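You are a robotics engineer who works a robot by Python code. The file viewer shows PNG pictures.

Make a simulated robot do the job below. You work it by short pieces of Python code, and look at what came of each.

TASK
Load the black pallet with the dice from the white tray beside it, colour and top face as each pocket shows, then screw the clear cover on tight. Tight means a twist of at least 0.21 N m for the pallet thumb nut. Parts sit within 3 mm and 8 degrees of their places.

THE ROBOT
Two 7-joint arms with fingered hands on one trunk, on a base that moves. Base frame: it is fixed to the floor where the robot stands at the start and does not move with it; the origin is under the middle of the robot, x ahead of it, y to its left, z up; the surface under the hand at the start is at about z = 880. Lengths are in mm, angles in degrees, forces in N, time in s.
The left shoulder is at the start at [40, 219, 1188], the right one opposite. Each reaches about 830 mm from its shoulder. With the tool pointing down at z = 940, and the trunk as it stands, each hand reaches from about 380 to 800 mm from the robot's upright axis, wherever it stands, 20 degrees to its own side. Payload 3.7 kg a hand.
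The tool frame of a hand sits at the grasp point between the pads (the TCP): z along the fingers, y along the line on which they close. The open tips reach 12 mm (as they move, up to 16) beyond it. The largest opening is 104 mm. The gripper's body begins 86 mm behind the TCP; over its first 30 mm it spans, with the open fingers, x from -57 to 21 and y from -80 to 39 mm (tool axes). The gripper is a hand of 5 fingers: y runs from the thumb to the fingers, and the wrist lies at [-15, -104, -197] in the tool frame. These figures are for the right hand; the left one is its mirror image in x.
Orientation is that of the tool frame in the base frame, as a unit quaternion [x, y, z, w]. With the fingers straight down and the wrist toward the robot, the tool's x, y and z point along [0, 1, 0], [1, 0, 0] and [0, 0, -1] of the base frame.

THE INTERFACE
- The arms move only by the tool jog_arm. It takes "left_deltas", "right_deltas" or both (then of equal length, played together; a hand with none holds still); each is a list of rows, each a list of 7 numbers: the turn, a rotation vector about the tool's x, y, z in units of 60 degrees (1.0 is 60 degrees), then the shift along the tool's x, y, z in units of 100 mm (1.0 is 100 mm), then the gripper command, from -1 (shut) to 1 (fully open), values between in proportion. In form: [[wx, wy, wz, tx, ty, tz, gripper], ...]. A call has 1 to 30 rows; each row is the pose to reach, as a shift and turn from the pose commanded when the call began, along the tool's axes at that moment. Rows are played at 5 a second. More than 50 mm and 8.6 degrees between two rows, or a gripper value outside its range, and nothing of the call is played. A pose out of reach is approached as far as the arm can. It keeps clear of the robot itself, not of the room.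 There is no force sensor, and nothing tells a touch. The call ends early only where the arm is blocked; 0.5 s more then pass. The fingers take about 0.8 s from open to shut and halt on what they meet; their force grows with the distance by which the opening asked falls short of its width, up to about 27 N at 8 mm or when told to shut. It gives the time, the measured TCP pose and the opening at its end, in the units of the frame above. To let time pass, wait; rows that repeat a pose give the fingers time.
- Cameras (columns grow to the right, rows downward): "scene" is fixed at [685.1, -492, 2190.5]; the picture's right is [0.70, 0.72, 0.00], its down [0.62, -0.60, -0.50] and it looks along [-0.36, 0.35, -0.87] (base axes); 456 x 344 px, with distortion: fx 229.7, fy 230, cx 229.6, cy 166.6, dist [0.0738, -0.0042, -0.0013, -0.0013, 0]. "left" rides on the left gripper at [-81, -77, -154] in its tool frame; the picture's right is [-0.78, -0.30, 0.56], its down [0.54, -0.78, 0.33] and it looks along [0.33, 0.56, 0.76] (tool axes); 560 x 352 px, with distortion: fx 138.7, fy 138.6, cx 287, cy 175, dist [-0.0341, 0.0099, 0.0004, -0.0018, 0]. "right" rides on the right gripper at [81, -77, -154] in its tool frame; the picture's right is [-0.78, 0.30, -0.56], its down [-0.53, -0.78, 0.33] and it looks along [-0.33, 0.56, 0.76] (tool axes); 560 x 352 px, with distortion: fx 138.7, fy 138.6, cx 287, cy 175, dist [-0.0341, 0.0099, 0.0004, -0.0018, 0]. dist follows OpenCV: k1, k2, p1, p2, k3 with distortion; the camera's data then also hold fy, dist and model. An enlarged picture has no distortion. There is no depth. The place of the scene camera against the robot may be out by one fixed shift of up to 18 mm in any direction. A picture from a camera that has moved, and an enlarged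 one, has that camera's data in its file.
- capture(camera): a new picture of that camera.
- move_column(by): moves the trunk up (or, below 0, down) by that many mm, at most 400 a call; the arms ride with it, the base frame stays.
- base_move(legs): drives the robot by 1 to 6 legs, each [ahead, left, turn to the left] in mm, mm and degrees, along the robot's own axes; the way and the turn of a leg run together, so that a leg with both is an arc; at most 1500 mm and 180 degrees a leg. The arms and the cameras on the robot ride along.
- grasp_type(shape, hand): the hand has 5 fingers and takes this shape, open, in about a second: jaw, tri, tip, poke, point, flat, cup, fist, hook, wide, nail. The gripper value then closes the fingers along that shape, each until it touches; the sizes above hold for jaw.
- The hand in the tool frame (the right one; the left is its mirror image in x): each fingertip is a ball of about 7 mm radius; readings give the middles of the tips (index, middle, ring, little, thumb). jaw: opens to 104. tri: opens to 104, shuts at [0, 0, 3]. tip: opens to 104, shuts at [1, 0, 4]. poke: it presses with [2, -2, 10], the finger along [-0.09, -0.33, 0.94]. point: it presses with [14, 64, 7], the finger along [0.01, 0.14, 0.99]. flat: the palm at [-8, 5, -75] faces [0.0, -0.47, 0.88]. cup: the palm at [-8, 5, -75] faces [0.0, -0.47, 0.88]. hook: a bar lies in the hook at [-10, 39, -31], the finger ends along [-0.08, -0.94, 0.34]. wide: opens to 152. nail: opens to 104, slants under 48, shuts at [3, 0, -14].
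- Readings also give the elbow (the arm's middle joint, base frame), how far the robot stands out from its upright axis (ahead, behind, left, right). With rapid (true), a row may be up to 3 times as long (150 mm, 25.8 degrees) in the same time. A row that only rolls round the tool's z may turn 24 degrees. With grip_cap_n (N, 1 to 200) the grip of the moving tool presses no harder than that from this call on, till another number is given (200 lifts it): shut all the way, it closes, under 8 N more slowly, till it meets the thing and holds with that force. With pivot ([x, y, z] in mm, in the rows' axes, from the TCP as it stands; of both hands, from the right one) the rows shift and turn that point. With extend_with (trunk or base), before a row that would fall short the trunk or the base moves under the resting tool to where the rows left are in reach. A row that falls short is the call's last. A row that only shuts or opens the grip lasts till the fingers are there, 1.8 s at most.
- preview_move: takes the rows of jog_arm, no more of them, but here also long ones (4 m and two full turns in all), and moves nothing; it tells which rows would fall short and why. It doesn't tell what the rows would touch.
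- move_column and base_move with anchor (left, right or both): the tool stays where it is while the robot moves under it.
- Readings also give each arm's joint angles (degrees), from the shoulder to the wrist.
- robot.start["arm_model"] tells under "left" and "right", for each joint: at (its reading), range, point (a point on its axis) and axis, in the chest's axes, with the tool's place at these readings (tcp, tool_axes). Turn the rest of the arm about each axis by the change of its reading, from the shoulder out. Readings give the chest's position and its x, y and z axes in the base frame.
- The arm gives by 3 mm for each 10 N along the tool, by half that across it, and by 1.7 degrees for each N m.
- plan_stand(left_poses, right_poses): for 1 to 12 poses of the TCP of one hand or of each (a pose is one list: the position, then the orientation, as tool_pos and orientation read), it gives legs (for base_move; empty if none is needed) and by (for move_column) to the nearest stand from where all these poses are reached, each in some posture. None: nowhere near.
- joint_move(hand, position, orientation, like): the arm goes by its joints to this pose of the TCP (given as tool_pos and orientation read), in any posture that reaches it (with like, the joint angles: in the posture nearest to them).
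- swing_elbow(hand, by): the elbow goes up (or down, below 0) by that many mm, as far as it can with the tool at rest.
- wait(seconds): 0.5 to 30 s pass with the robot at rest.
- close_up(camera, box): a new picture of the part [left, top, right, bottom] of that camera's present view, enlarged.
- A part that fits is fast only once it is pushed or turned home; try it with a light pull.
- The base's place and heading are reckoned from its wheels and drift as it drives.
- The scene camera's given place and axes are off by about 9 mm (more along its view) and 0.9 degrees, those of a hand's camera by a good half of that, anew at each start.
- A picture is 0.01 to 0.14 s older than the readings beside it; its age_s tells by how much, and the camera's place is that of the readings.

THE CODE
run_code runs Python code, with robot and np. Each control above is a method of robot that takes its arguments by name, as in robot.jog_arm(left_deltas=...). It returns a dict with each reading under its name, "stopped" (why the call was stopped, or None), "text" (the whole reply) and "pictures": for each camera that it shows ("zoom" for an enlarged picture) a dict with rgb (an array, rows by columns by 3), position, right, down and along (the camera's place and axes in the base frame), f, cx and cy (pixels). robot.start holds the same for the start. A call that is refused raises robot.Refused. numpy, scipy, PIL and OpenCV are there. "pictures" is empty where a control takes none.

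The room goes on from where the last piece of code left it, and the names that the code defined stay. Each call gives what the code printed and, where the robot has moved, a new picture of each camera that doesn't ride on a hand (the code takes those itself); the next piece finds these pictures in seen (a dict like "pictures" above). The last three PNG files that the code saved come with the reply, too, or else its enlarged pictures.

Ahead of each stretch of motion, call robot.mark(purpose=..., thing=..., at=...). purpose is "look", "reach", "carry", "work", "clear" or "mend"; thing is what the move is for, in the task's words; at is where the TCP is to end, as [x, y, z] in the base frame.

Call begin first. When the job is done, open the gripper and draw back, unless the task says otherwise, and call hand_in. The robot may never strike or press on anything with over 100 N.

Request:
begin()

```text
The code runs in /workdir/runs/start0.
time: 0.0
left_tool_pos: [559.2, 191.4, 1204.3]
left_orientation: [0.706, 0.708, -0.001, 0.0]
left_finger_gap: 103.8
left_shape: jaw
left_fingertips: [[-5.9, 58.0, 3.5], [10.7, 59.0, 4.2], [27.9, 59.6, -0.1], [43.0, 56.7, -19.4], [-0.2, -59.5, 2.1]]
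left_joint angles: [103.1, 38.5, -68.2, 88.7, 71.2, -95.5, 45.7]
left_elbow: [290.4, 401.3, 1255.0]
right_tool_pos: [470.3, -298.2, 1189.8]
right_orientation: [0.707, 0.707, -0.001, 0.0]
right_finger_gap: 103.4
right_shape: jaw
right_fingertips: [[5.7, 58.8, 3.0], [-11.1, 59.3, 3.6], [-28.3, 58.7, -0.5], [-43.3, 56.6, -19.6], [0.5, -59.7, 1.9]]
right_joint angles: [89.4, 58.8, -47.7, 108.1, -105.3, 103.7, -139.6]
right_elbow: [216.5, -482.7, 1202.1]
trunk travel left (down, up): [-425.0, 46.0]
robot x, y, heading: [-3.9, 2.6, -0.0]
stands out: [636.0, 326.0, 478.0, 561.0]
chest position: [2.7, 0.5, 1187.8]
chest axes: [[1.0, 0.0, -0.0025], [0.0, 1.0, 0.0005], [0.0025, -0.0005, 1.0]]
at 0 s; pictures: scene
```

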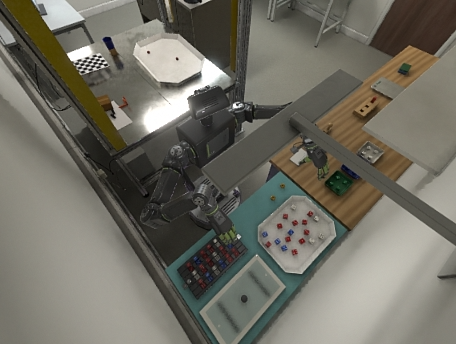

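```python
from PIL import Image
import cv2
print(robot.start.keys())
print(robot.start['text'])
def save(p,name,scale=1):
    im=Image.fromarray(p['rgb'])
    if scale!=1: im=im.resize((int(im.width*scale),int(im.height*scale)),Image.LANCZOS)
    im.save(name)
r=robot.close_up(camera='scene',box=[160,170,350,344])
print(r['text']); p=r['pictures']['zoom']; print({k:v for k,v in p.items() if k!='rgb'},p['rgb'].shape)
save(p,'a.png',2)
r=robot.capture(camera='right'); save(r['pictures']['right'],'b.png',2)
r=robot.capture(camera='left'); save(r['pictures']['left'],'c.png',2)
```

```text
dict_keys(['stopped', 'text', 'time', 'left_tool_pos', 'left_orientation', 'left_finger_gap', 'left_shape', 'left_fingertips', 'left_joint angles', 'left_elbow', 'right_tool_pos', 'right_orientation', 'right_finger_gap', 'right_shape', 'right_fingertips', 'right_joint angles', 'right_elbow', 'trunk travel left (down, up)', 'robot x, y, heading', 'stands out', 'chest position', 'chest axes', 'pictures', 'arm_model'])
time: 0.0
left_tool_pos: [559.2, 191.4, 1204.3]
left_orientation: [0.706, 0.708, -0.001, 0.0]
left_finger_gap: 103.8
left_shape: jaw
left_fingertips: [[-5.9, 58.0, 3.5], [10.7, 59.0, 4.2], [27.9, 59.6, -0.1], [43.0, 56.7, -19.4], [-0.2, -59.5, 2.1]]
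left_joint angles: [103.1, 38.5, -68.2, 88.7, 71.2, -95.5, 45.7]
left_elbow: [290.4, 401.3, 1255.0]
right_tool_pos: [470.3, -298.2, 1189.8]
right_orientation: [0.707, 0.707, -0.001, 0.0]
right_finger_gap: 103.4
right_shape: jaw
right_fingertips: [[5.7, 58.8, 3.0], [-11.1, 59.3, 3.6], [-28.3, 58.7, -0.5], [-43.3, 56.6, -19.6], [0.5, -59.7, 1.9]]
right_joint angles: [89.4, 58.8, -47.7, 108.1, -105.3, 103.7, -139.6]
right_elbow: [216.5, -482.7, 1202.1]
trunk travel left (down, up): [-425.0, 46.0]
robot x, y, heading: [-3.9, 2.6, -0.0]
stands out: [636.0, 326.0, 478.0, 561.0]
chest position: [2.7, 0.5, 1187.8]
chest axes: [[1.0, 0.0, -0.0025], [0.0, 1.0, 0.0005], [0.0025, -0.0005, 1.0]]
2.07 times; it has an f, cx and cy of its own
{'position': array([ 685.1, -492. , 2190.5]), 'right': array([0.698 , 0.7161, 0.    ]), 'down': array([ 0.6207, -0.605 , -0.4987]), 'along': array([-0.3571,  0.3481, -0.8668]), 'f': 475.7, 'cx': 176.8, 'cy': -7.2, 'age_s': 0.089} (347, 456, 3)
at 0 s; pictures: a.png, b.png, c.png
```

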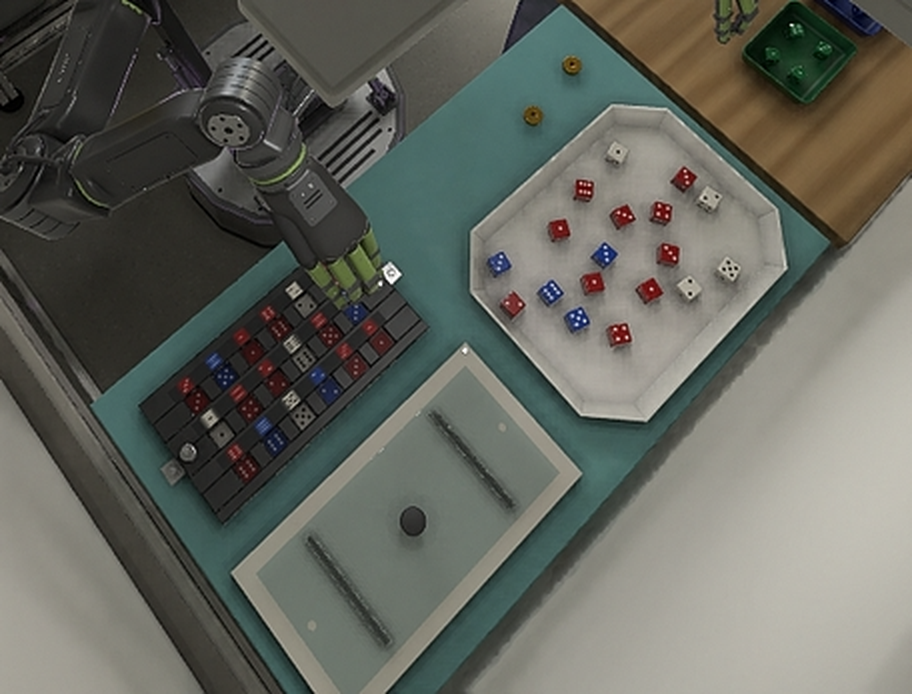

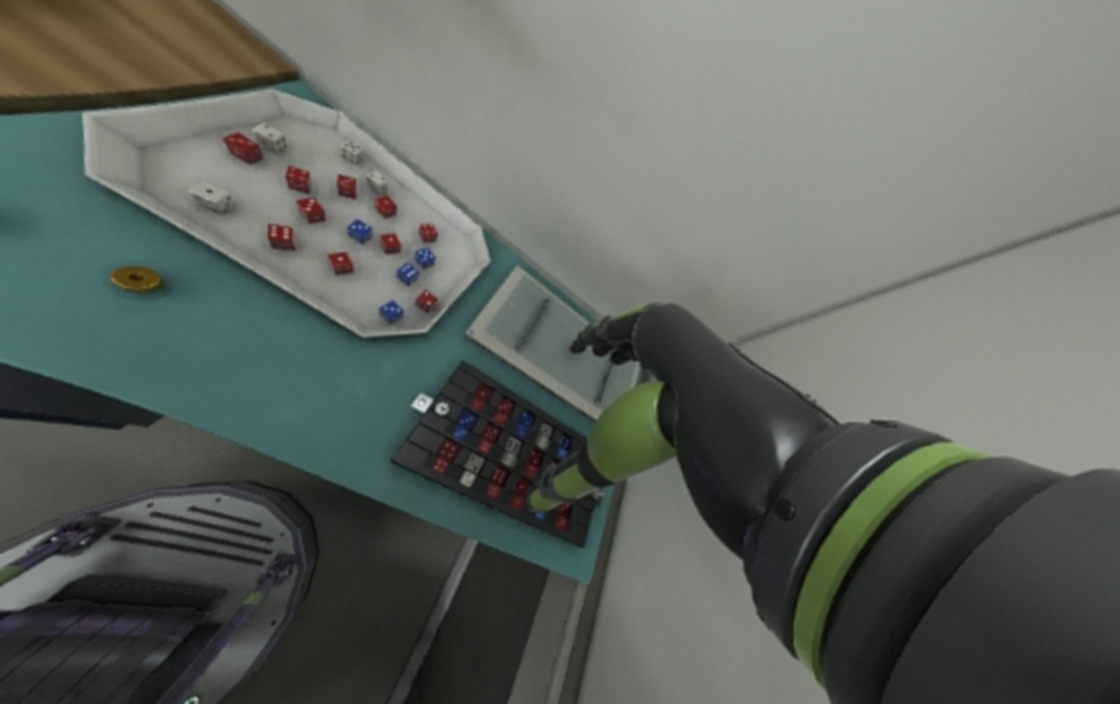

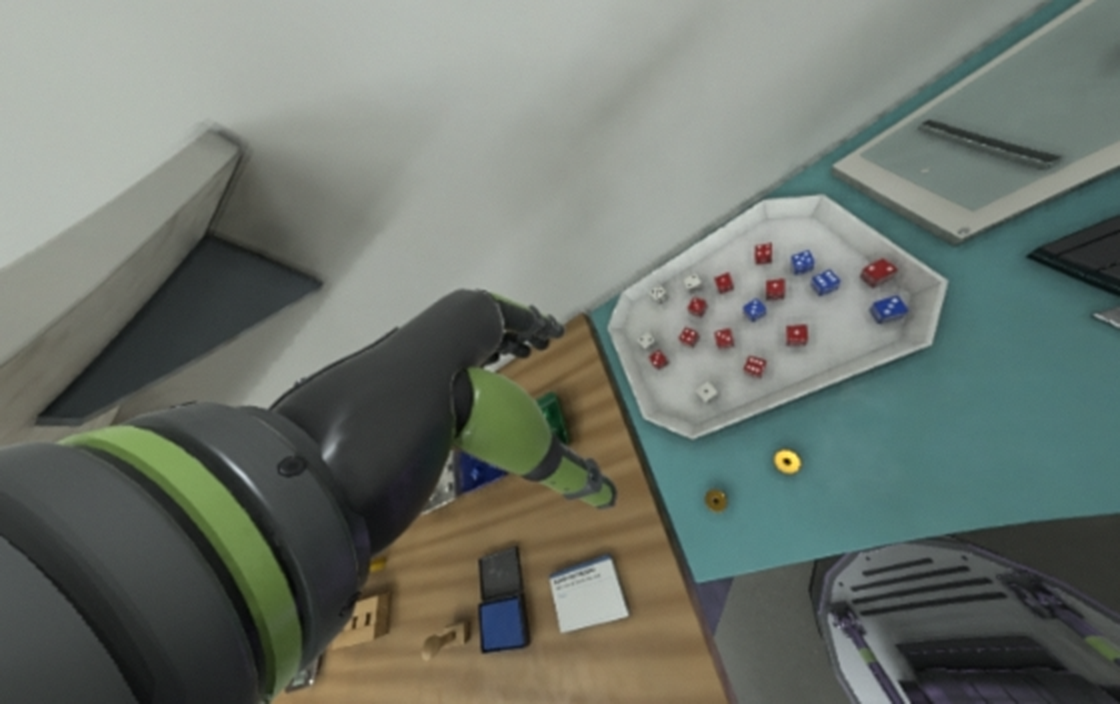

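```python
def zoom(cam,box,name=None,scale=2):
    r=robot.close_up(camera=cam,box=box); p=r['pictures']['zoom']
    if name: save(p,name,scale)
    return p
z1=zoom('scene',[174,228,252,302],'a.png',2.5)
z2=zoom('scene',[252,190,342,278],'b.png',2.5)
z3=zoom('right',[185,170,315,285],'c.png',2.5)
print(z1['rgb'].shape,z3['rgb'].shape)
```

```text
(347, 456, 3) (350, 560, 3)
at 0 s; pictures: a.png, b.png, c.png
```

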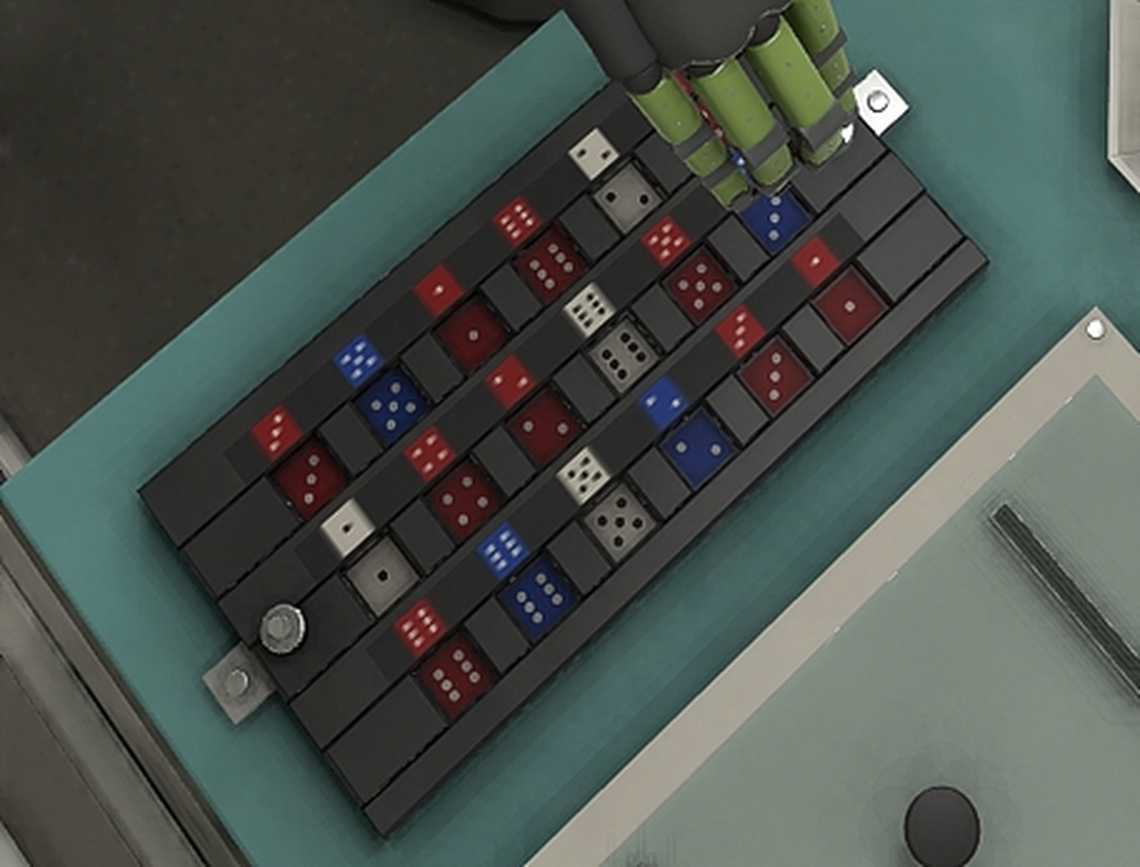

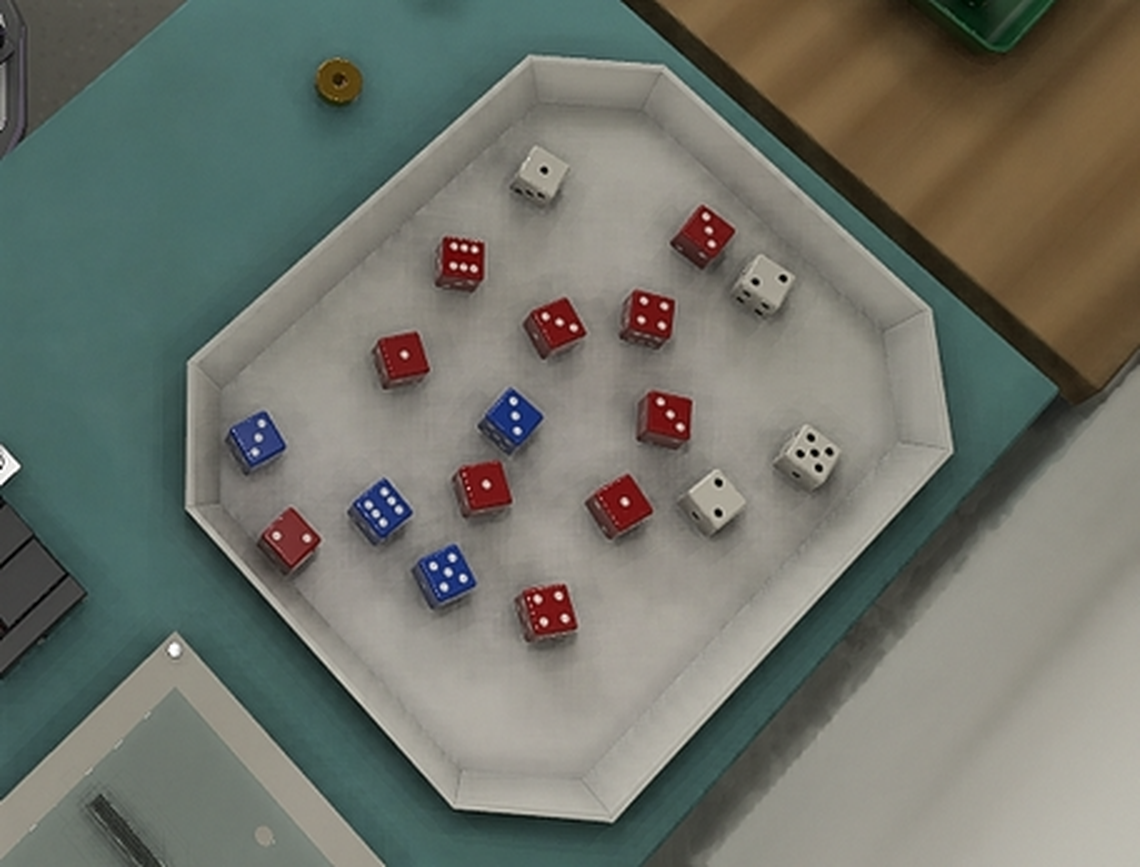

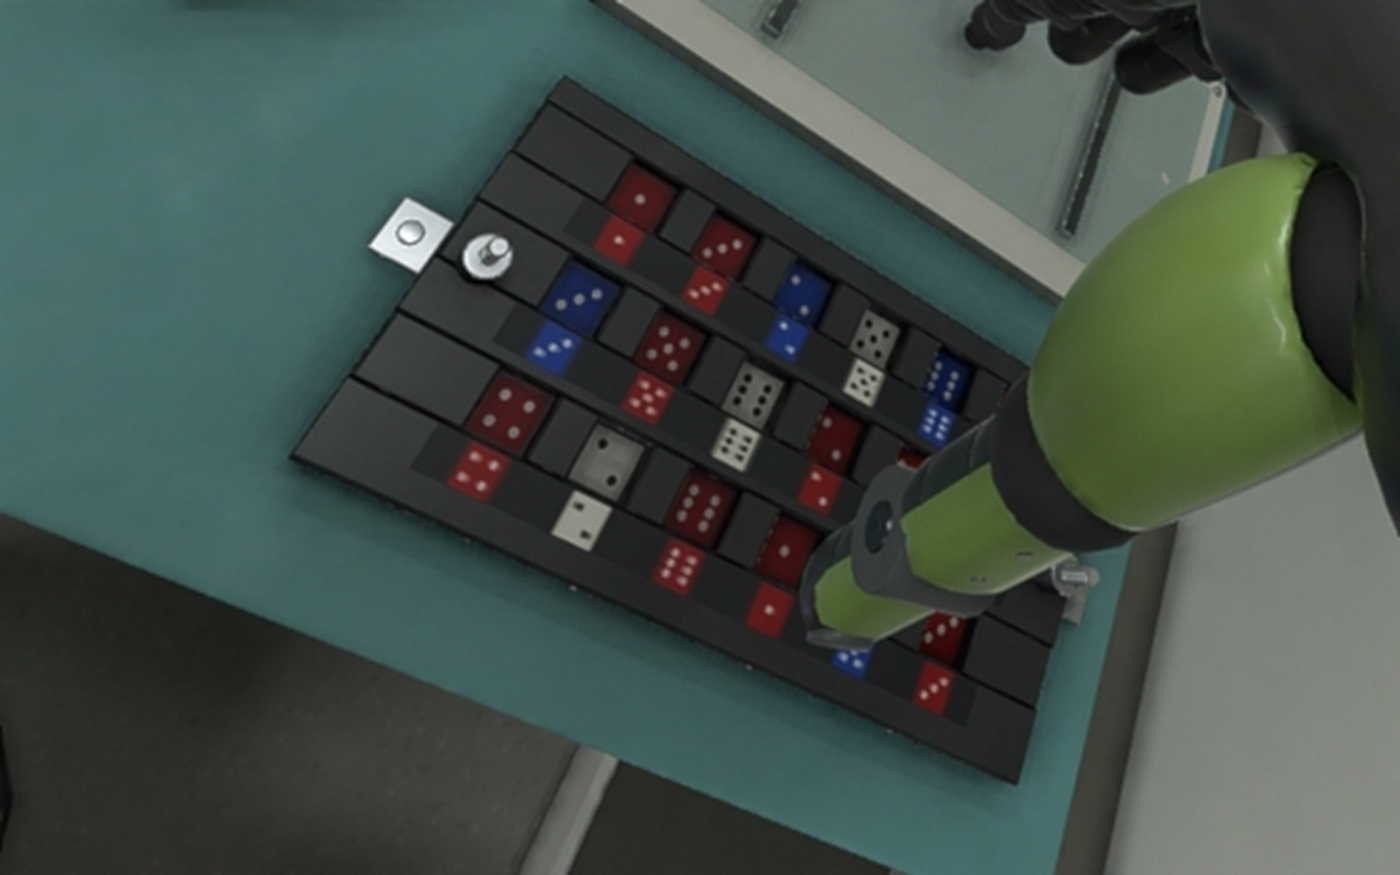

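```python
import time, json, pickle
from scipy.spatial.transform import Rotation as Rot
np.set_printoptions(precision=2,suppress=True,linewidth=160)
print(json.dumps(robot.start['arm_model'],default=lambda o:o.tolist()))
def camR(p): return np.array([p['right'],p['down'],p['along']]).T
def ray(p,u,v):
    if 'dist' in p and p['dist'] is not None:
        K=np.array([[p['f'],0,p['cx']],[0,p.get('fy',p['f']),p['cy']],[0,0,1]])
        x,y=cv2.undistortPointsIter(np.array([[[u,v]]],float),K,np.array(p['dist'],float),None,None,(3,100,1e-9))[0,0]
    else: x,y=(u-p['cx'])/p['f'],(v-p['cy'])/p['f']
    d=camR(p)@np.array([x,y,1]); return np.array(p['position']),d/np.linalg.norm(d)
def onz(p,u,v,z):
    o,d=ray(p,u,v); return o+d*(z-o[2])/d[2]
def tri(obs):
    A=np.zeros((3,3));b=np.zeros(3)
    rs=[ray(*o) for o in obs]
    for o,d in rs:
        M=np.eye(3)-np.outer(d,d);A+=M;b+=M@o
    X=np.linalg.solve(A,b)
    return X,[np.linalg.norm(np.cross(X-o,d)) for o,d in rs]
def s2(u,v,s): return ((u+.5)/s-.5,(v+.5)/s-.5)
for n,a,b in [('corner near right',(139,491),(1017,783)),('far left',(988,261),(566,77)),('bolt',(877,101),(410,232)),('red1',(850,306),(640,199)),('red3lab',(276,432),(934,688)),('wh2',(628,198),(607,463))]:
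    print(n,tri([(z1,*s2(*a,2.5)),(z3,*s2(*b,2.5))]))
for k in (z1,z2,z3): print({a:b for a,b in k.items() if a!='rgb'})
print({a:b for a,b in robot.start['pictures']['scene'].items() if a!='rgb'})
```

```text
{"left": {"at": [103.07, 38.54, -68.23, 88.67, 71.23, -95.52, 45.74], "range": [[-66.0, 170.0], [-23.0, 147.0], [-147.0, 147.0], [2.0, 144.0], [-164.0, 164.0], [-115.0, 115.0], [-172.0, 172.0]], "point": [[37.1, 151.3, 0.6], [37.1, 219.8, 0.6], [109.5, 279.1, 17.5], [288.2, 402.9, 67.0], [349.7, 349.0, 117.0], [448.4, 207.4, 216.1], [481.7, 207.4, 172.3]], "axis": [[0.0, -1.0, 0.0005], [-0.2285, 0.0005, 0.9735], [-0.7615, -0.6231, -0.1784], [0.4372, -0.2906, -0.8511], [-0.496, 0.7115, -0.4977], [-0.5697, -0.6993, -0.4319], [-0.6045, 0.0005, 0.7966]], "slides": [false, false, false, false, false, false, false], "tcp": [553.6, 192.2, 19.2], "tool_axes": [[-0.0012, 1.0, -0.0015], [1.0, 0.0012, 0.0034], [0.0034, -0.0015, -1.0]]}, "right": {"at": [89.36, 58.79, -47.69, 108.09, -105.3, 103.7, -139.59], "range": [[-66.0, 170.0], [-23.0, 147.0], [-147.0, 147.0], [2.0, 144.0], [-164.0, 164.0], [-115.0, 115.0], [-172.0, 172.0]], "point": [[37.1, -150.0, 0.8], [37.1, -218.5, 0.8], [86.4, -299.9, 0.4], [214.2, -482.1, 12.9], [269.8, -437.0, 76.5], [358.5, -311.5, 203.1], [391.8, -311.5, 159.3]], "axis": [[0.0, -1.0, 0.0005], [-0.0087, -0.0005, -1.0], [0.5181, -0.8553, -0.004], [-0.5693, -0.3484, 0.7446], [0.4458, 0.6302, 0.6357], [-0.516, 0.7612, -0.3927], [0.605, -0.0006, -0.7962]], "slides": [false, false, false, false, false, false, false], "tcp": [463.8, -296.6, 6.2], "tool_axes": [[0.0001, 1.0, -0.0006], [1.0, -0.0001, 0.004], [0.004, -0.0006, -1.0]]}}
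corner near right (array([ 391.9 , -589.96,  856.66]), [np.float64(3.0815451669365626), np.float64(3.081545166936577)])
far left (array([ 587.02, -244.83,  858.94]), [np.float64(8.875113332779751), np.float64(8.875113332779899)])
bolt (array([ 498.47, -226.21,  837.33]), [np.float64(8.769987838715139), np.float64(8.769987838715114)])
red1 (array([ 556.4 , -303.59,  846.06]), [np.float64(8.075149811066918), np.float64(8.075149811067018)])
red3lab (array([ 415.18, -531.09,  855.12]), [np.float64(3.44250397688691), np.float64(3.442503976886843)])
wh2 (array([ 447.97, -346.27,  835.57]), [np.float64(5.157941561442943), np.float64(5.157941561442949)])
{'position': array([ 685.1, -492. , 2190.5]), 'right': array([0.7 , 0.72, 0.  ]), 'down': array([ 0.62, -0.6 , -0.5 ]), 'along': array([-0.36,  0.35, -0.87]), 'f': 1114.1, 'cx': 307.3, 'cy': -295.1, 'age_s': 0.089}
{'position': array([ 685.1, -492. , 2190.5]), 'right': array([0.7 , 0.72, 0.  ]), 'down': array([ 0.62, -0.6 , -0.5 ]), 'along': array([-0.36,  0.35, -0.87]), 'f': 920.4, 'cx': -38.2, 'cy': -92.7, 'age_s': 0.089}
{'position': array([ 392.9, -216.7, 1345.5]), 'right': array([ 0.3 , -0.78,  0.56]), 'down': array([-0.78, -0.53, -0.33]), 'along': array([ 0.55, -0.33, -0.76]), 'f': 412.3, 'cx': 391.9, 'cy': 15.1, 'age_s': 0.066}
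{'position': array([ 685.1, -492. , 2190.5]), 'right': array([0.7 , 0.72, 0.  ]), 'down': array([ 0.62, -0.6 , -0.5 ]), 'along': array([-0.36,  0.35, -0.87]), 'f': 229.7, 'cx': 229.6, 'cy': 166.6, 'fy': 230.0, 'dist': array([ 0.07, -0.  , -0.  , -0.  ,  0.  ]), 'model': 'radial', 'age_s': 0.089}
at 0 s; pictures: none, as the robot has not moved
```

```python
def proj(p,X):
    X=np.atleast_2d(X).astype(float)
    c=(X-np.array(p['position']))@camR(p)
    x=c[:,0]/c[:,2];y=c[:,1]/c[:,2]
    if p.get('dist') is not None:
        k1,k2,p1,p2,k3=p['dist'];r2=x*x+y*y;k=1+k1*r2+k2*r2**2+k3*r2**3
        x,y=x*k+2*p1*x*y+p2*(r2+2*x*x),y*k+p1*(r2+2*y*y)+2*p2*x*y
    return np.stack([p['cx']+p['f']*x,p['cy']+p.get('fy',p['f'])*y],1)
def ortho(p,xr,yr,z,s=3):
    # picture: up = +x, left = +y
    H=int((xr[1]-xr[0])*s);W=int((yr[1]-yr[0])*s)
    jj,ii=np.meshgrid(np.arange(W),np.arange(H))
    X=np.stack([xr[1]-ii/s,yr[1]-jj/s,np.full(ii.shape,z,float)],-1).reshape(-1,3)
    uv=proj(p,X).astype(np.float32).reshape(H,W,2)
    return cv2.remap(p['rgb'],uv[...,0],uv[...,1],cv2.INTER_CUBIC)
za=zoom('scene',[192,250,292,344],'a.png',2.5)
zb=zoom('left',[335,205,425,270],'b.png',2)
zc=zoom('right',[190,180,250,225],'c.png',2)
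```

```text
at 0 s; pictures: a.png, b.png, c.png
```

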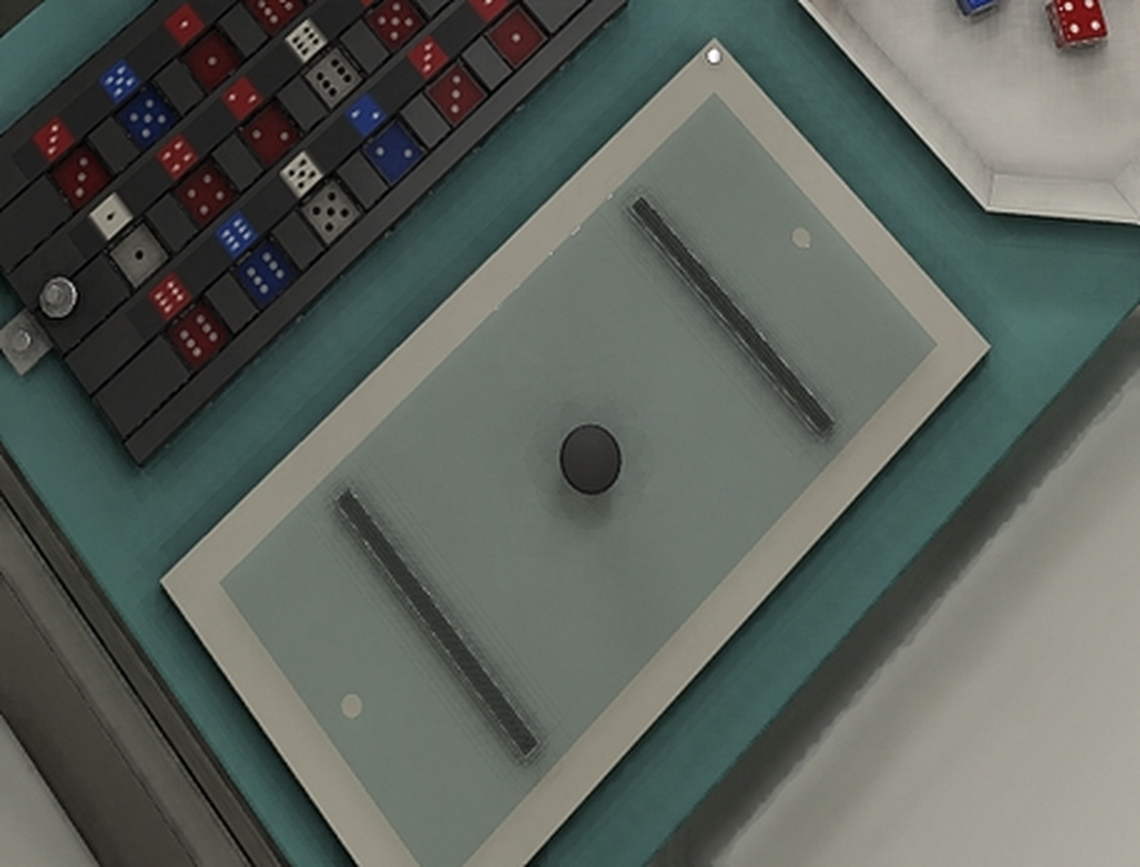

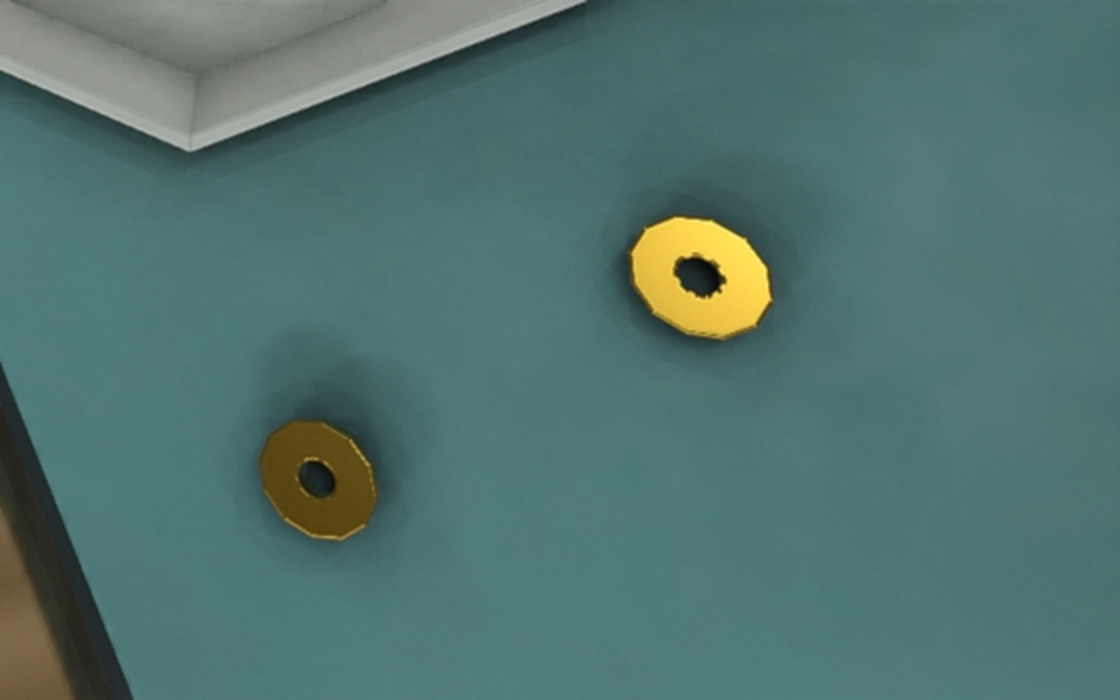

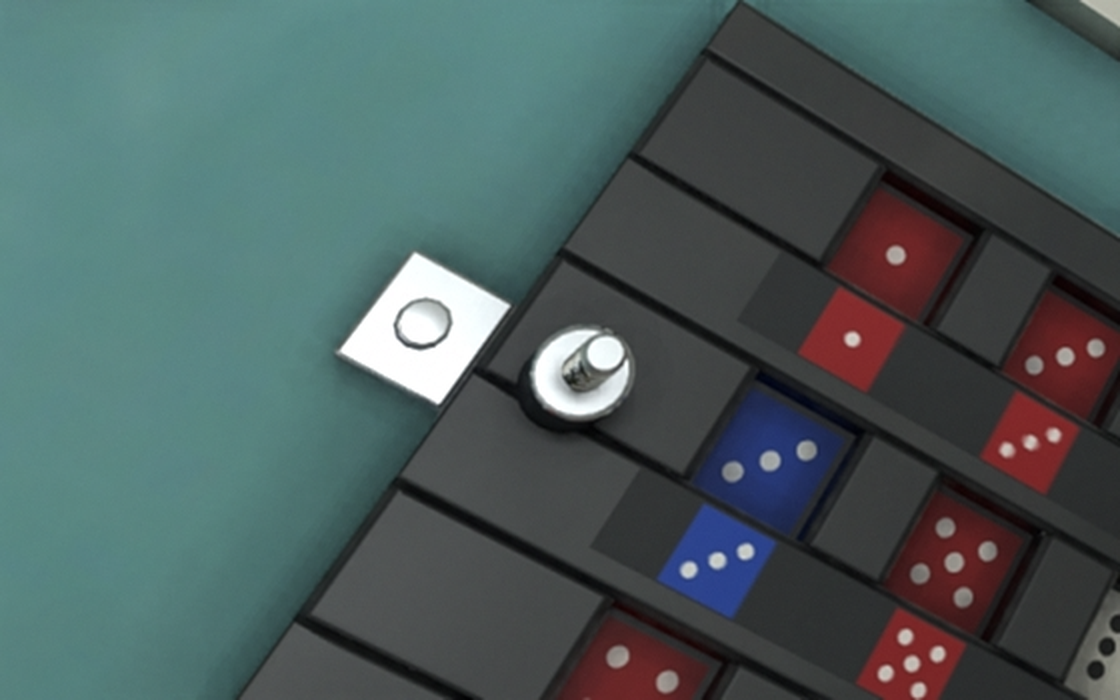

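```python
zl=zoom('left',[315,112,460,208],'a.png',2.5)
zr=zoom('right',[85,50,235,170],'b.png',2.5)
zs=zoom('scene',[266,202,322,256],'c.png',3)
```

```text
at 0 s; pictures: a.png, b.png, c.png
```

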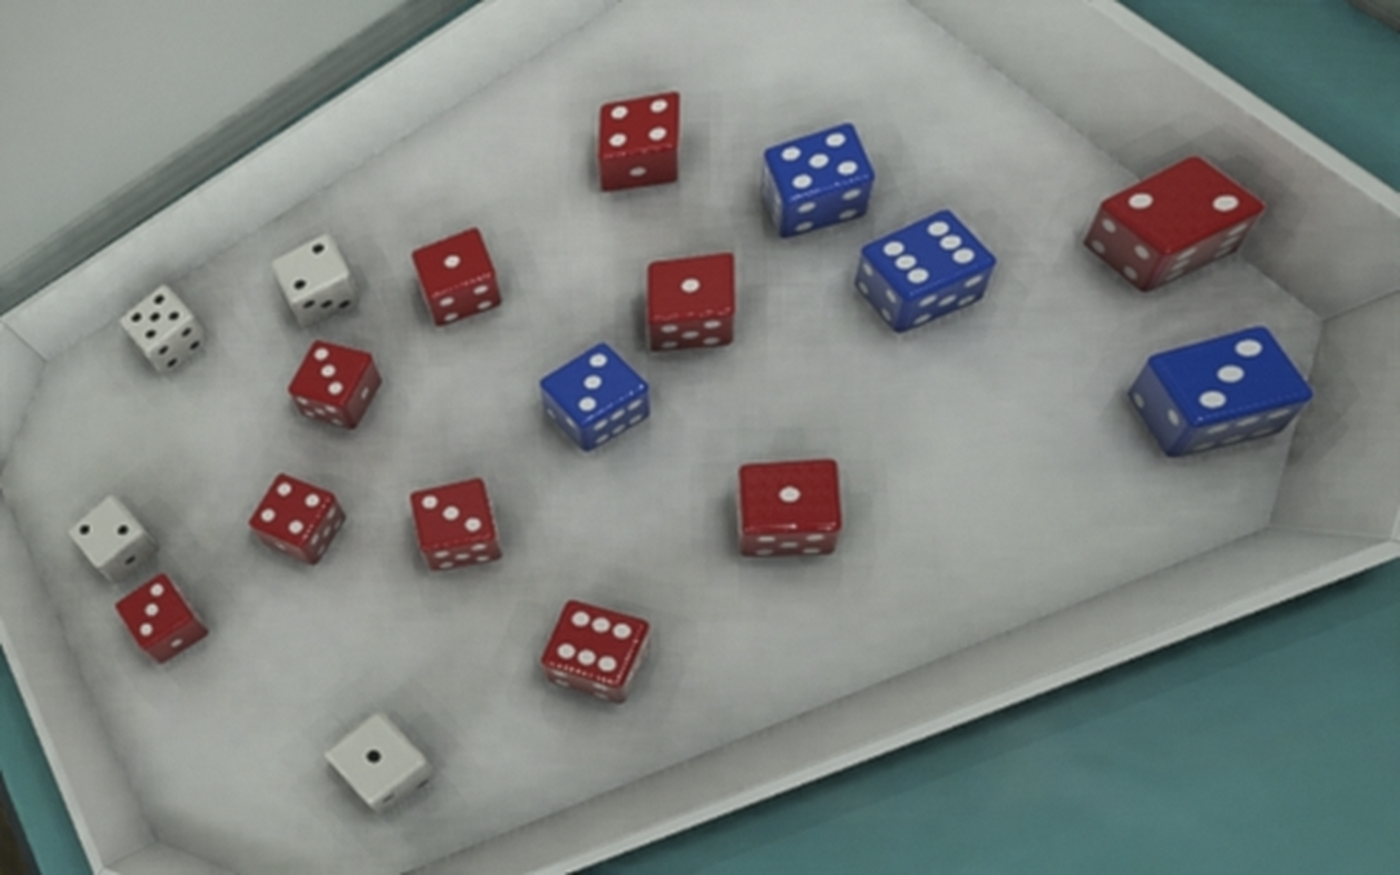

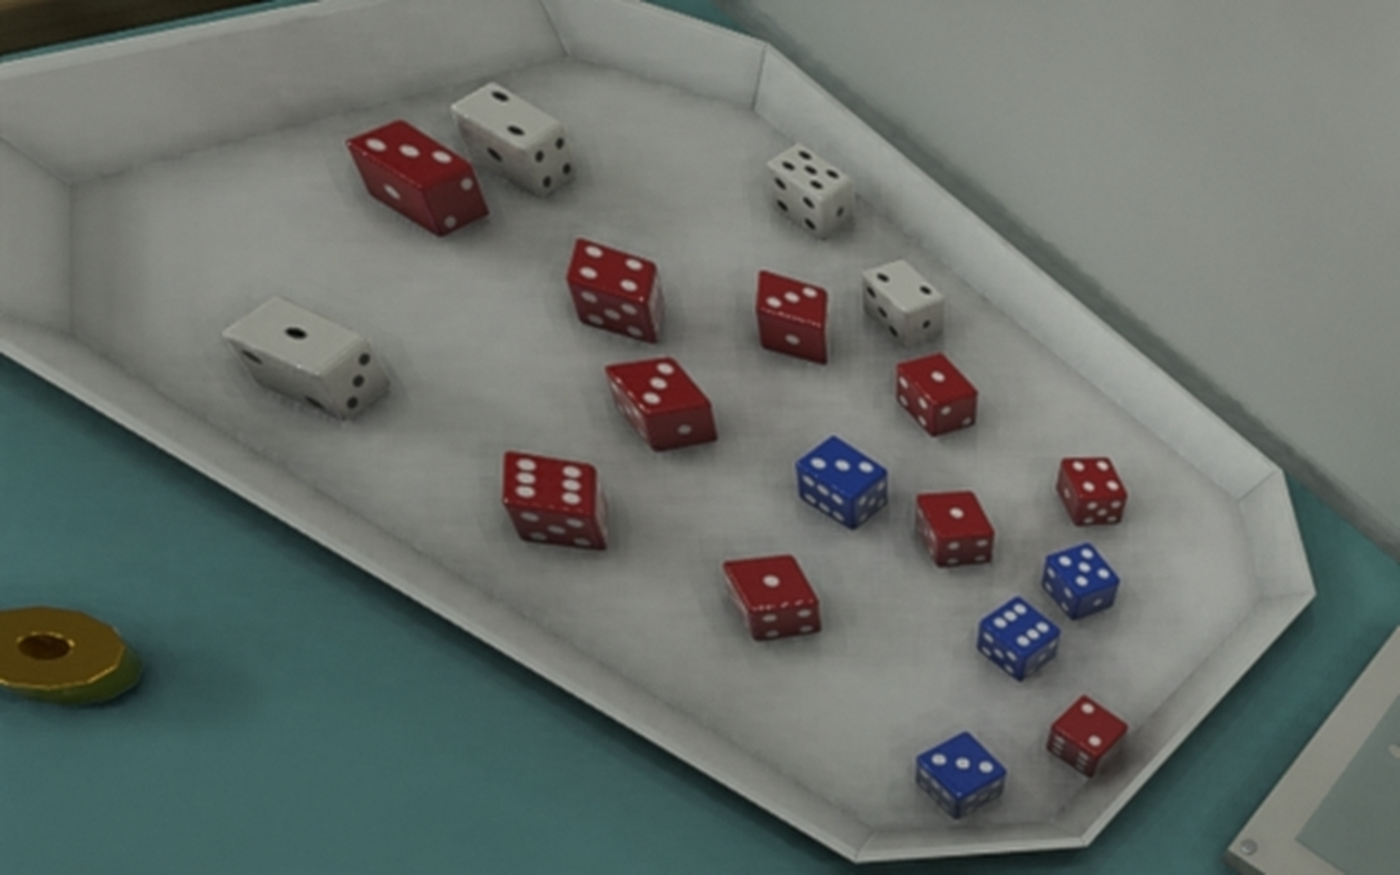

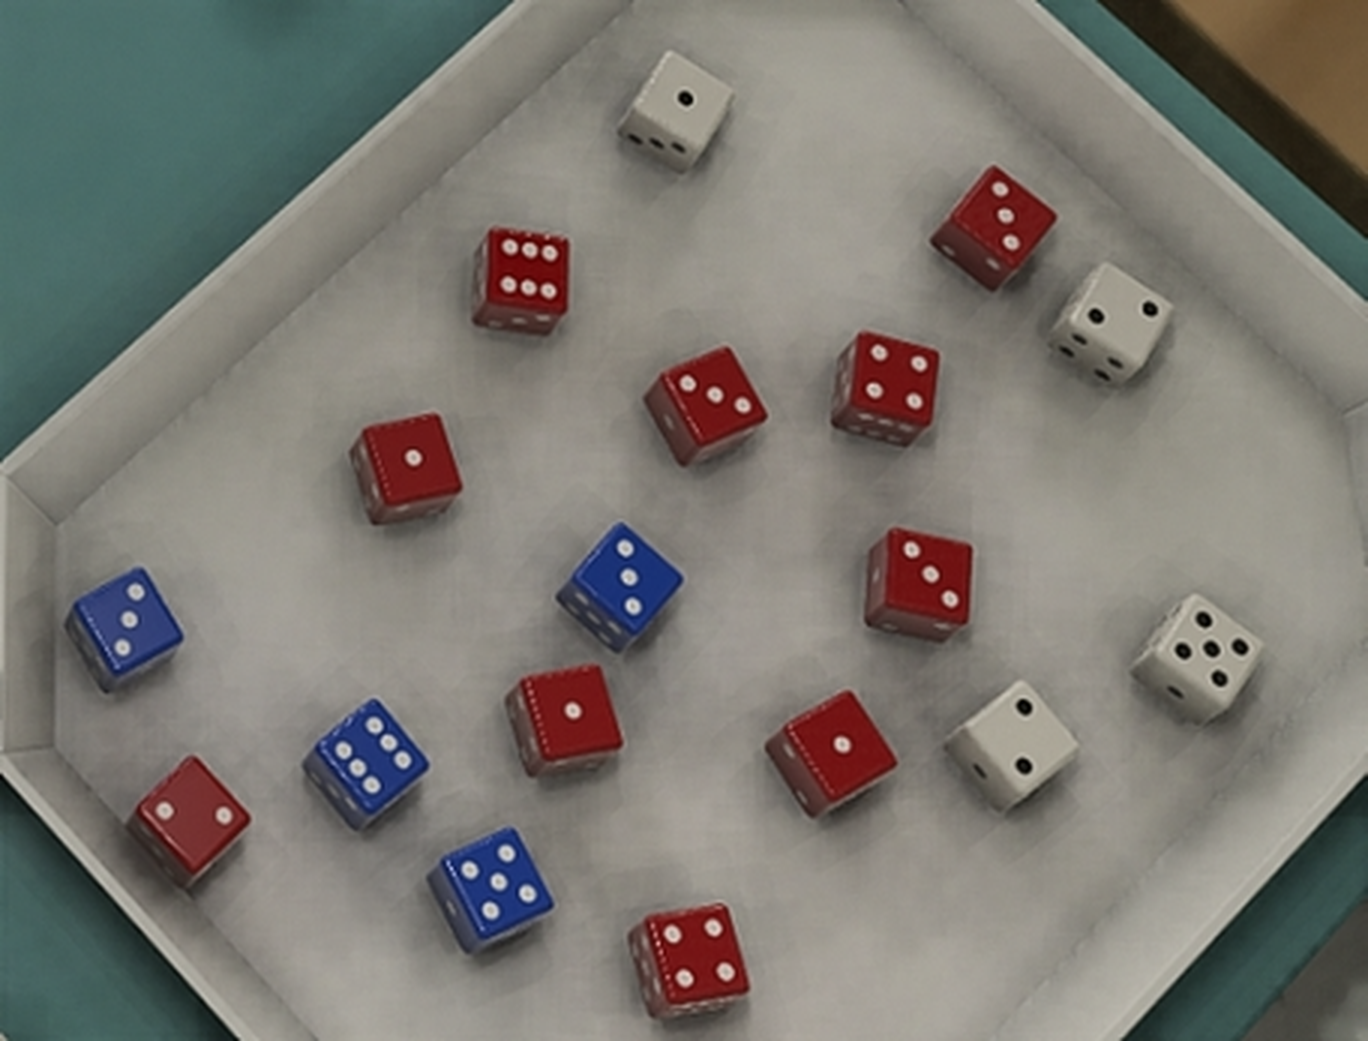

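```python
from scipy.optimize import least_squares
raw={'W1':[(685,98),(374,756),(296,333)],'R3a':[(1005,215),(152,609),(409,151)],'W2a':[(1123,312),(103,530),(508,113)],
'R6':[(529,268),(594,641),(549,481)],'R3b':[(715,394),(451,513),(658,384)],'R4a':[(897,376),(290,508),(611,268)],
'R1a':[(413,457),(790,494),(771,581)],'B3a':[(629,577),(593,382),(842,465)],'R3c':[(930,574),(328,371),(792,297)],
'W5':[(1211,649),(154,316),(811,170)],'W2b':[(1024,736),(309,266),(903,284)],'R1b':[(842,744),(452,261),(937,377)],
'R1c':[(572,710),(690,285),(956,513)],'B3b':[(129,619),(1230,374),(963,763)],'B6':[(372,754),(928,252),(1017,621)],
'R2':[(194,812),(1183,202),(1091,725)],'B5':[(498,881),(819,160),(1084,567)],'R4b':[(698,952),(638,123),(1094,476)]}
for p,c in ((z1,'scene'),(z2,'scene'),(z3,'right'),(za,'scene'),(zb,'left'),(zc,'right'),(zl,'left'),(zr,'right'),(zs,'scene')): p['cam']=c
OBS=[]
for n,(a,b,c) in raw.items():
    OBS+= [(n,zs,*s2(*a,3)),(n,zl,*s2(*b,2.5)),(n,zr,*s2(*c,2.5))]
pal={'pC0':[(850,306),(640,199)],'pC1':[(775,376),(724,247)],'pC2':[(699,448),None],'pC3':[(619,523),(875,338)],'pC4':[(540,599),None],'pC5':[(457,676),None],
'pB0':[(775,217),(579,299)],'pB1':[(699,286),(670,348)],'pB2':[(622,356),(754,393)],'pB3':[(544,427),None],'pB4':[(464,501),None],'pB5':[(382,576),None],
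'pA0':[None,(511,414)],'pA1':[(628,198),(607,463)],'pA2':[(551,266),(699,508)],'pA3':[(474,334),(784,551)],'pA4':[(393,406),None],'pA5':[(311,478),(941,629)],
'lC0':[(815,261),(619,240)],'lC1':[(740,330),(706,291)],'lC2':[(662,402),(788,339)],'lC3':[(583,475),(864,382)],'lC4':[(503,550),(937,424)],'lC5':[(420,626),None],
'lB0':[None,(553,347)],'lB1':[(666,241),(648,397)],'lB2':[(589,310),(736,444)],'lB3':[(510,381),(819,489)],'lB4':[(430,454),None],'lB5':[(347,528),None],
'lA0':[None,(478,472)],'lA1':[(594,154),(582,521)],'lA2':[(517,221),(678,567)],'lA3':[(439,289),(769,610)],'lA4':[(359,360),(852,656)],'lA5':[(276,432),(934,688)]}
for n,(a,b) in pal.items():
    if a: OBS.append((n,z1,*s2(*a,2.5)))
    if b: OBS.append((n,z3,*s2(*b,2.5)))
OBS+=[('nut1',z2,*s2(339,79,2.5)),('nut1',zb,*s2(700,275,2)),('nut1',zr,*s2(44,646,2.5))]
CAL={c:np.zeros(6) for c in ('scene','left','right')}
def cor(p,cal=None):
    c=(cal or CAL)[p['cam']]; R=camR(p); U,_,Vt=np.linalg.svd(R); R=U@Vt
    R2=R@Rot.from_rotvec(np.radians(c[:3])).as_matrix()
    q=dict(p); q['position']=np.array(p['position'])+R@c[3:]; q['right'],q['down'],q['along']=R2.T; return q
flat=[n for n in raw if n not in('R2','B3b')]
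def unpack(x):
    cal={c:x[6*i:6*i+6] for i,c in enumerate(('scene','left','right'))}
    P={}; k=18
    zt=x[k];k+=1
    for n in flat: P[n]=np.array([x[k],x[k+1],zt]);k+=2
    for n in('R2','B3b','nut1'): P[n]=x[k:k+3];k+=3
    px,py,th,dr,dc,zp,zlab,off=x[k:k+8]
    ex=np.array([np.cos(th),np.sin(th),0]);ey=np.array([-np.sin(th),np.cos(th),0])
    for i,rw in enumerate('ABC'):
        for j in range(6):
            c=np.array([px,py,0])+ex*dr*(i-1)+ey*dc*(2.5-j)
            P[f'p{rw}{j}']=c+[0,0,zp];P[f'l{rw}{j}']=c-ex*off+[0,0,zlab]
    return cal,P
def res(x):
    cal,P=unpack(x);r=[];cache={}
    for n,p,u,v in OBS:
        if id(p) not in cache: cache[id(p)]=cor(p,cal)
        r+=list((proj(cache[id(p)],P[n])[0]-[u,v])/0.4)
    r+=list(cal['scene']/[.5,.5,.5,10,10,12]);r+=list(cal['left']/[.3,.3,.3,3,3,3]);r+=list(cal['right']/[.3,.3,.3,3,3,3])
    return np.array(r)
x0=[0]*18+[850]
for n in flat: x0+=list(onz(zs,*s2(*raw[n][0],3),850)[:2])
for n in('R2','B3b'): x0+=list(onz(zs,*s2(*raw[n][0],3),850))
x0+=[450,50,840, 490,-420,0,55,45,840,845,25]
s=least_squares(res,np.array(x0,float),x_scale='jac')
cal,P=unpack(s.x);CAL=cal
print(np.sqrt(np.mean(s.fun**2)),cal)
for n in list(raw)+['nut1','pA0','pA5','pC0','pC5']: print(n,P[n])
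print(s.x[-8:],np.degrees(s.x[-6]))
C=np.linalg.inv(s.jac.T@s.jac);print(np.sqrt(np.diag(C))[[18,19,20,-8,-7,-6,-5,-4,-3,-2]])
Image.fromarray(ortho(cor(zs),(490,790),(-170,150),P['W1'][2],3.5)).save('a.png')
```

```text
0.6856038217614935 {'scene': array([  0.21,   0.45,  -0.45,  -1.57, -10.51,   3.29]), 'left': array([-0.31,  0.02, -0.04,  2.23,  2.06,  3.39]), 'right': array([-0.13,  0.34,  0.12,  3.5 , -1.72, -2.22])}
W1 [605.84 127.63 902.04]
R3a [695.34 167.66 902.04]
W2a [737.49 168.5  902.04]
R6 [606.54  51.65 902.04]
R3b [668.41  61.26 902.04]
R4a [702.38 104.24 902.04]
R1a [618.9  -17.15 902.04]
B3a [684.21   0.84 902.04]
R3c [744.03  64.16 902.04]
W5 [812.81 104.74 902.04]
W2b [789.76  46.11 902.04]
R1b [755.31   7.18 902.04]
R1c [696.57 -40.32 902.04]
B3b [ 592.52 -111.7   901.62]
B6 [664.98 -90.05 902.04]
R2 [ 640.49 -138.81  901.72]
B5 [711.52 -91.89 902.04]
R4b [761.75 -66.59 902.04]
nut1 [482.32  90.25 888.39]
pA0 [ 450.96 -290.89  883.61]
pA5 [ 440.46 -513.43  883.61]
pC0 [ 552.37 -295.68  883.61]
pC5 [ 541.87 -518.22  883.61]
[ 496.41 -404.56   -0.05   50.76   44.56  883.61  892.1    23.63] -2.7021877539076073
[4.92 2.88 3.01 2.59 3.77 0.   0.48 0.42 5.09 5.02]
at 0 s; pictures: a.png
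```

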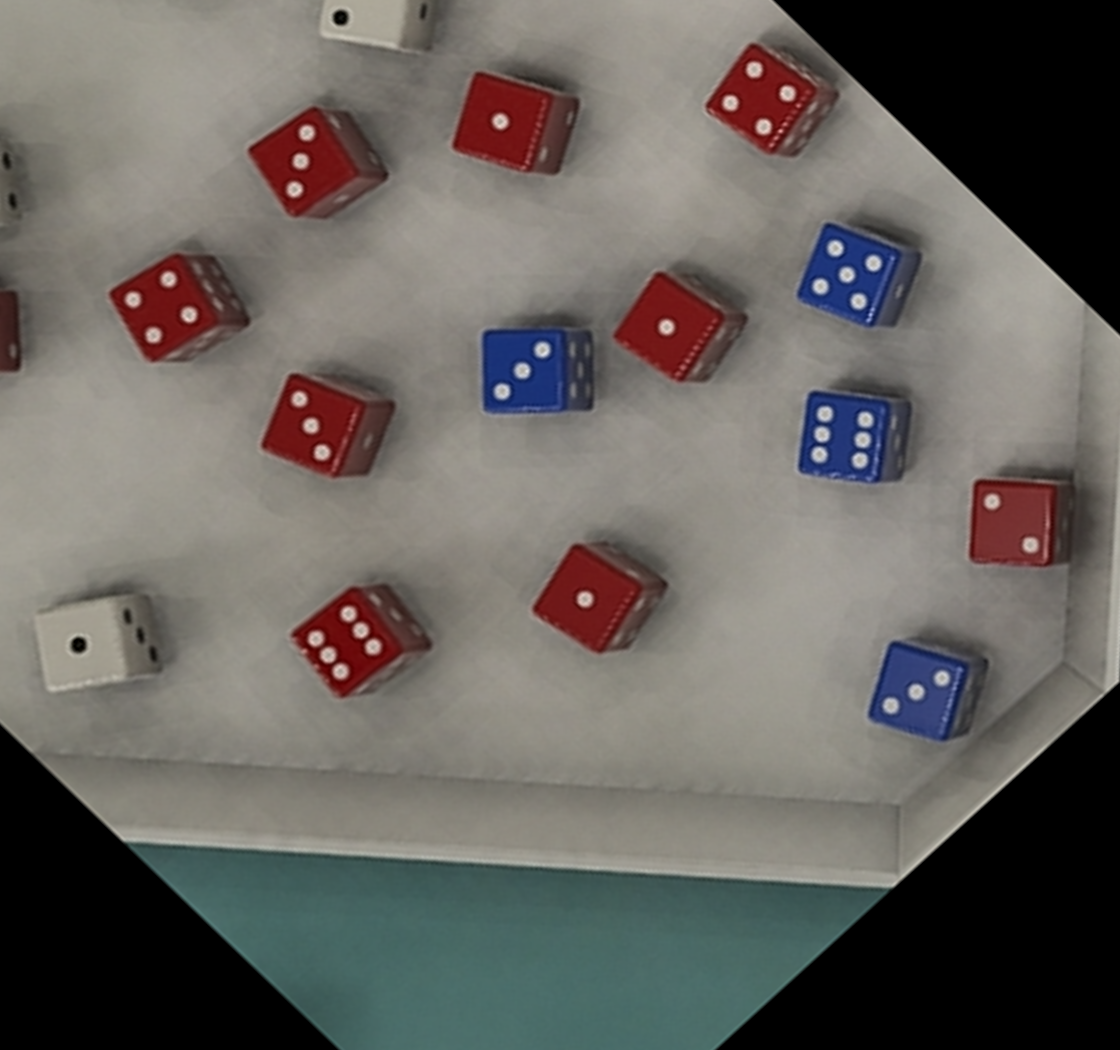

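```python
from scipy import ndimage as ndi
def patch(p,c,e1,e2,half,s):
    n=int(2*half*s)+1; g=np.linspace(-half,half,n); a,b=np.meshgrid(g,g)
    X=c+a[...,None]*e1+b[...,None]*e2
    uv=proj(p,X.reshape(-1,3)).astype(np.float32).reshape(n,n,2)
    return cv2.remap(p['rgb'],uv[...,0],uv[...,1],cv2.INTER_CUBIC)
views=[cor(zs),cor(zl),cor(zr)]
A=24.0
def yawfit(c,views):
    best=[]
    Gs=[]
    for v in views:
        im=patch(v,c,np.array([1,0,0]),np.array([0,1,0]),20,5).astype(float)
        im=ndi.gaussian_filter(im,(1.5,1.5,0))
        Gs.append((np.gradient(im,axis=1),np.gradient(im,axis=0)))
    for yaw in np.arange(0,90,1.):
        sc=0
        for k in range(4):
            t=np.radians(yaw+90*k);n=np.array([np.cos(t),np.sin(t)]);tt=np.array([-n[1],n[0]])
            for gx,gy in Gs:
                m=0
                for h in (11.5,12,12.5):
                    pts=(n*h+np.linspace(-9,9,19)[:,None]*tt+20)*5
                    ii=np.round(pts[:,1]).astype(int);jj=np.round(pts[:,0]).astype(int)
                    m=max(m,np.linalg.norm((gx[ii,jj]*n[0]+gy[ii,jj]*n[1]).mean(0)))
                sc+=m
        best.append(sc)
    return float(np.argmax(best))
YAW={n:yawfit(P[n],views) for n in raw}
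print(YAW)
def sheet(names,fn):
    rows=[]
    for n in names:
        c=P[n]-[0,0,A/2];t=np.radians(YAW[n]);tiles=[]
        ex=np.array([np.cos(t),np.sin(t),0]);ey=np.array([-ex[1],ex[0],0]);ez=np.array([0,0,1.])
        tiles.append(patch(views[0],P[n],-ey,-ex,15,3.6))
        for nn in (ex,ey,-ex,-ey):
            fc=c+nn*A/2
            cs=[np.dot((v['position']-fc)/np.linalg.norm(v['position']-fc),nn) for v in views]
            k=int(np.argmax(cs))
            im=patch(views[k],fc,np.cross(ez,nn),-ez,15,3.6)
            tiles.append(im if cs[k]>0.05 else im*0)
        row=np.hstack([np.zeros((tiles[0].shape[0],70,3),np.uint8)]+tiles).copy()
        cv2.putText(row,n,(2,60),0,0.8,(255,255,0),2);rows.append(row)
    return np.vstack(rows)
L=list(raw)
Image.fromarray(np.hstack([sheet(L[:9],''),sheet(L[9:],'')])).save('a.png')
```

```text
{'W1': 10.0, 'R3a': 3.0, 'W2a': 9.0, 'R6': 37.0, 'R3b': 68.0, 'R4a': 30.0, 'R1a': 58.0, 'B3a': 1.0, 'R3c': 34.0, 'W5': 5.0, 'W2b': 80.0, 'R1b': 73.0, 'R1c': 56.0, 'B3b': 73.0, 'B6': 82.0, 'R2': 86.0, 'B5': 68.0, 'R4b': 55.0}
at 0 s; pictures: a.png
```

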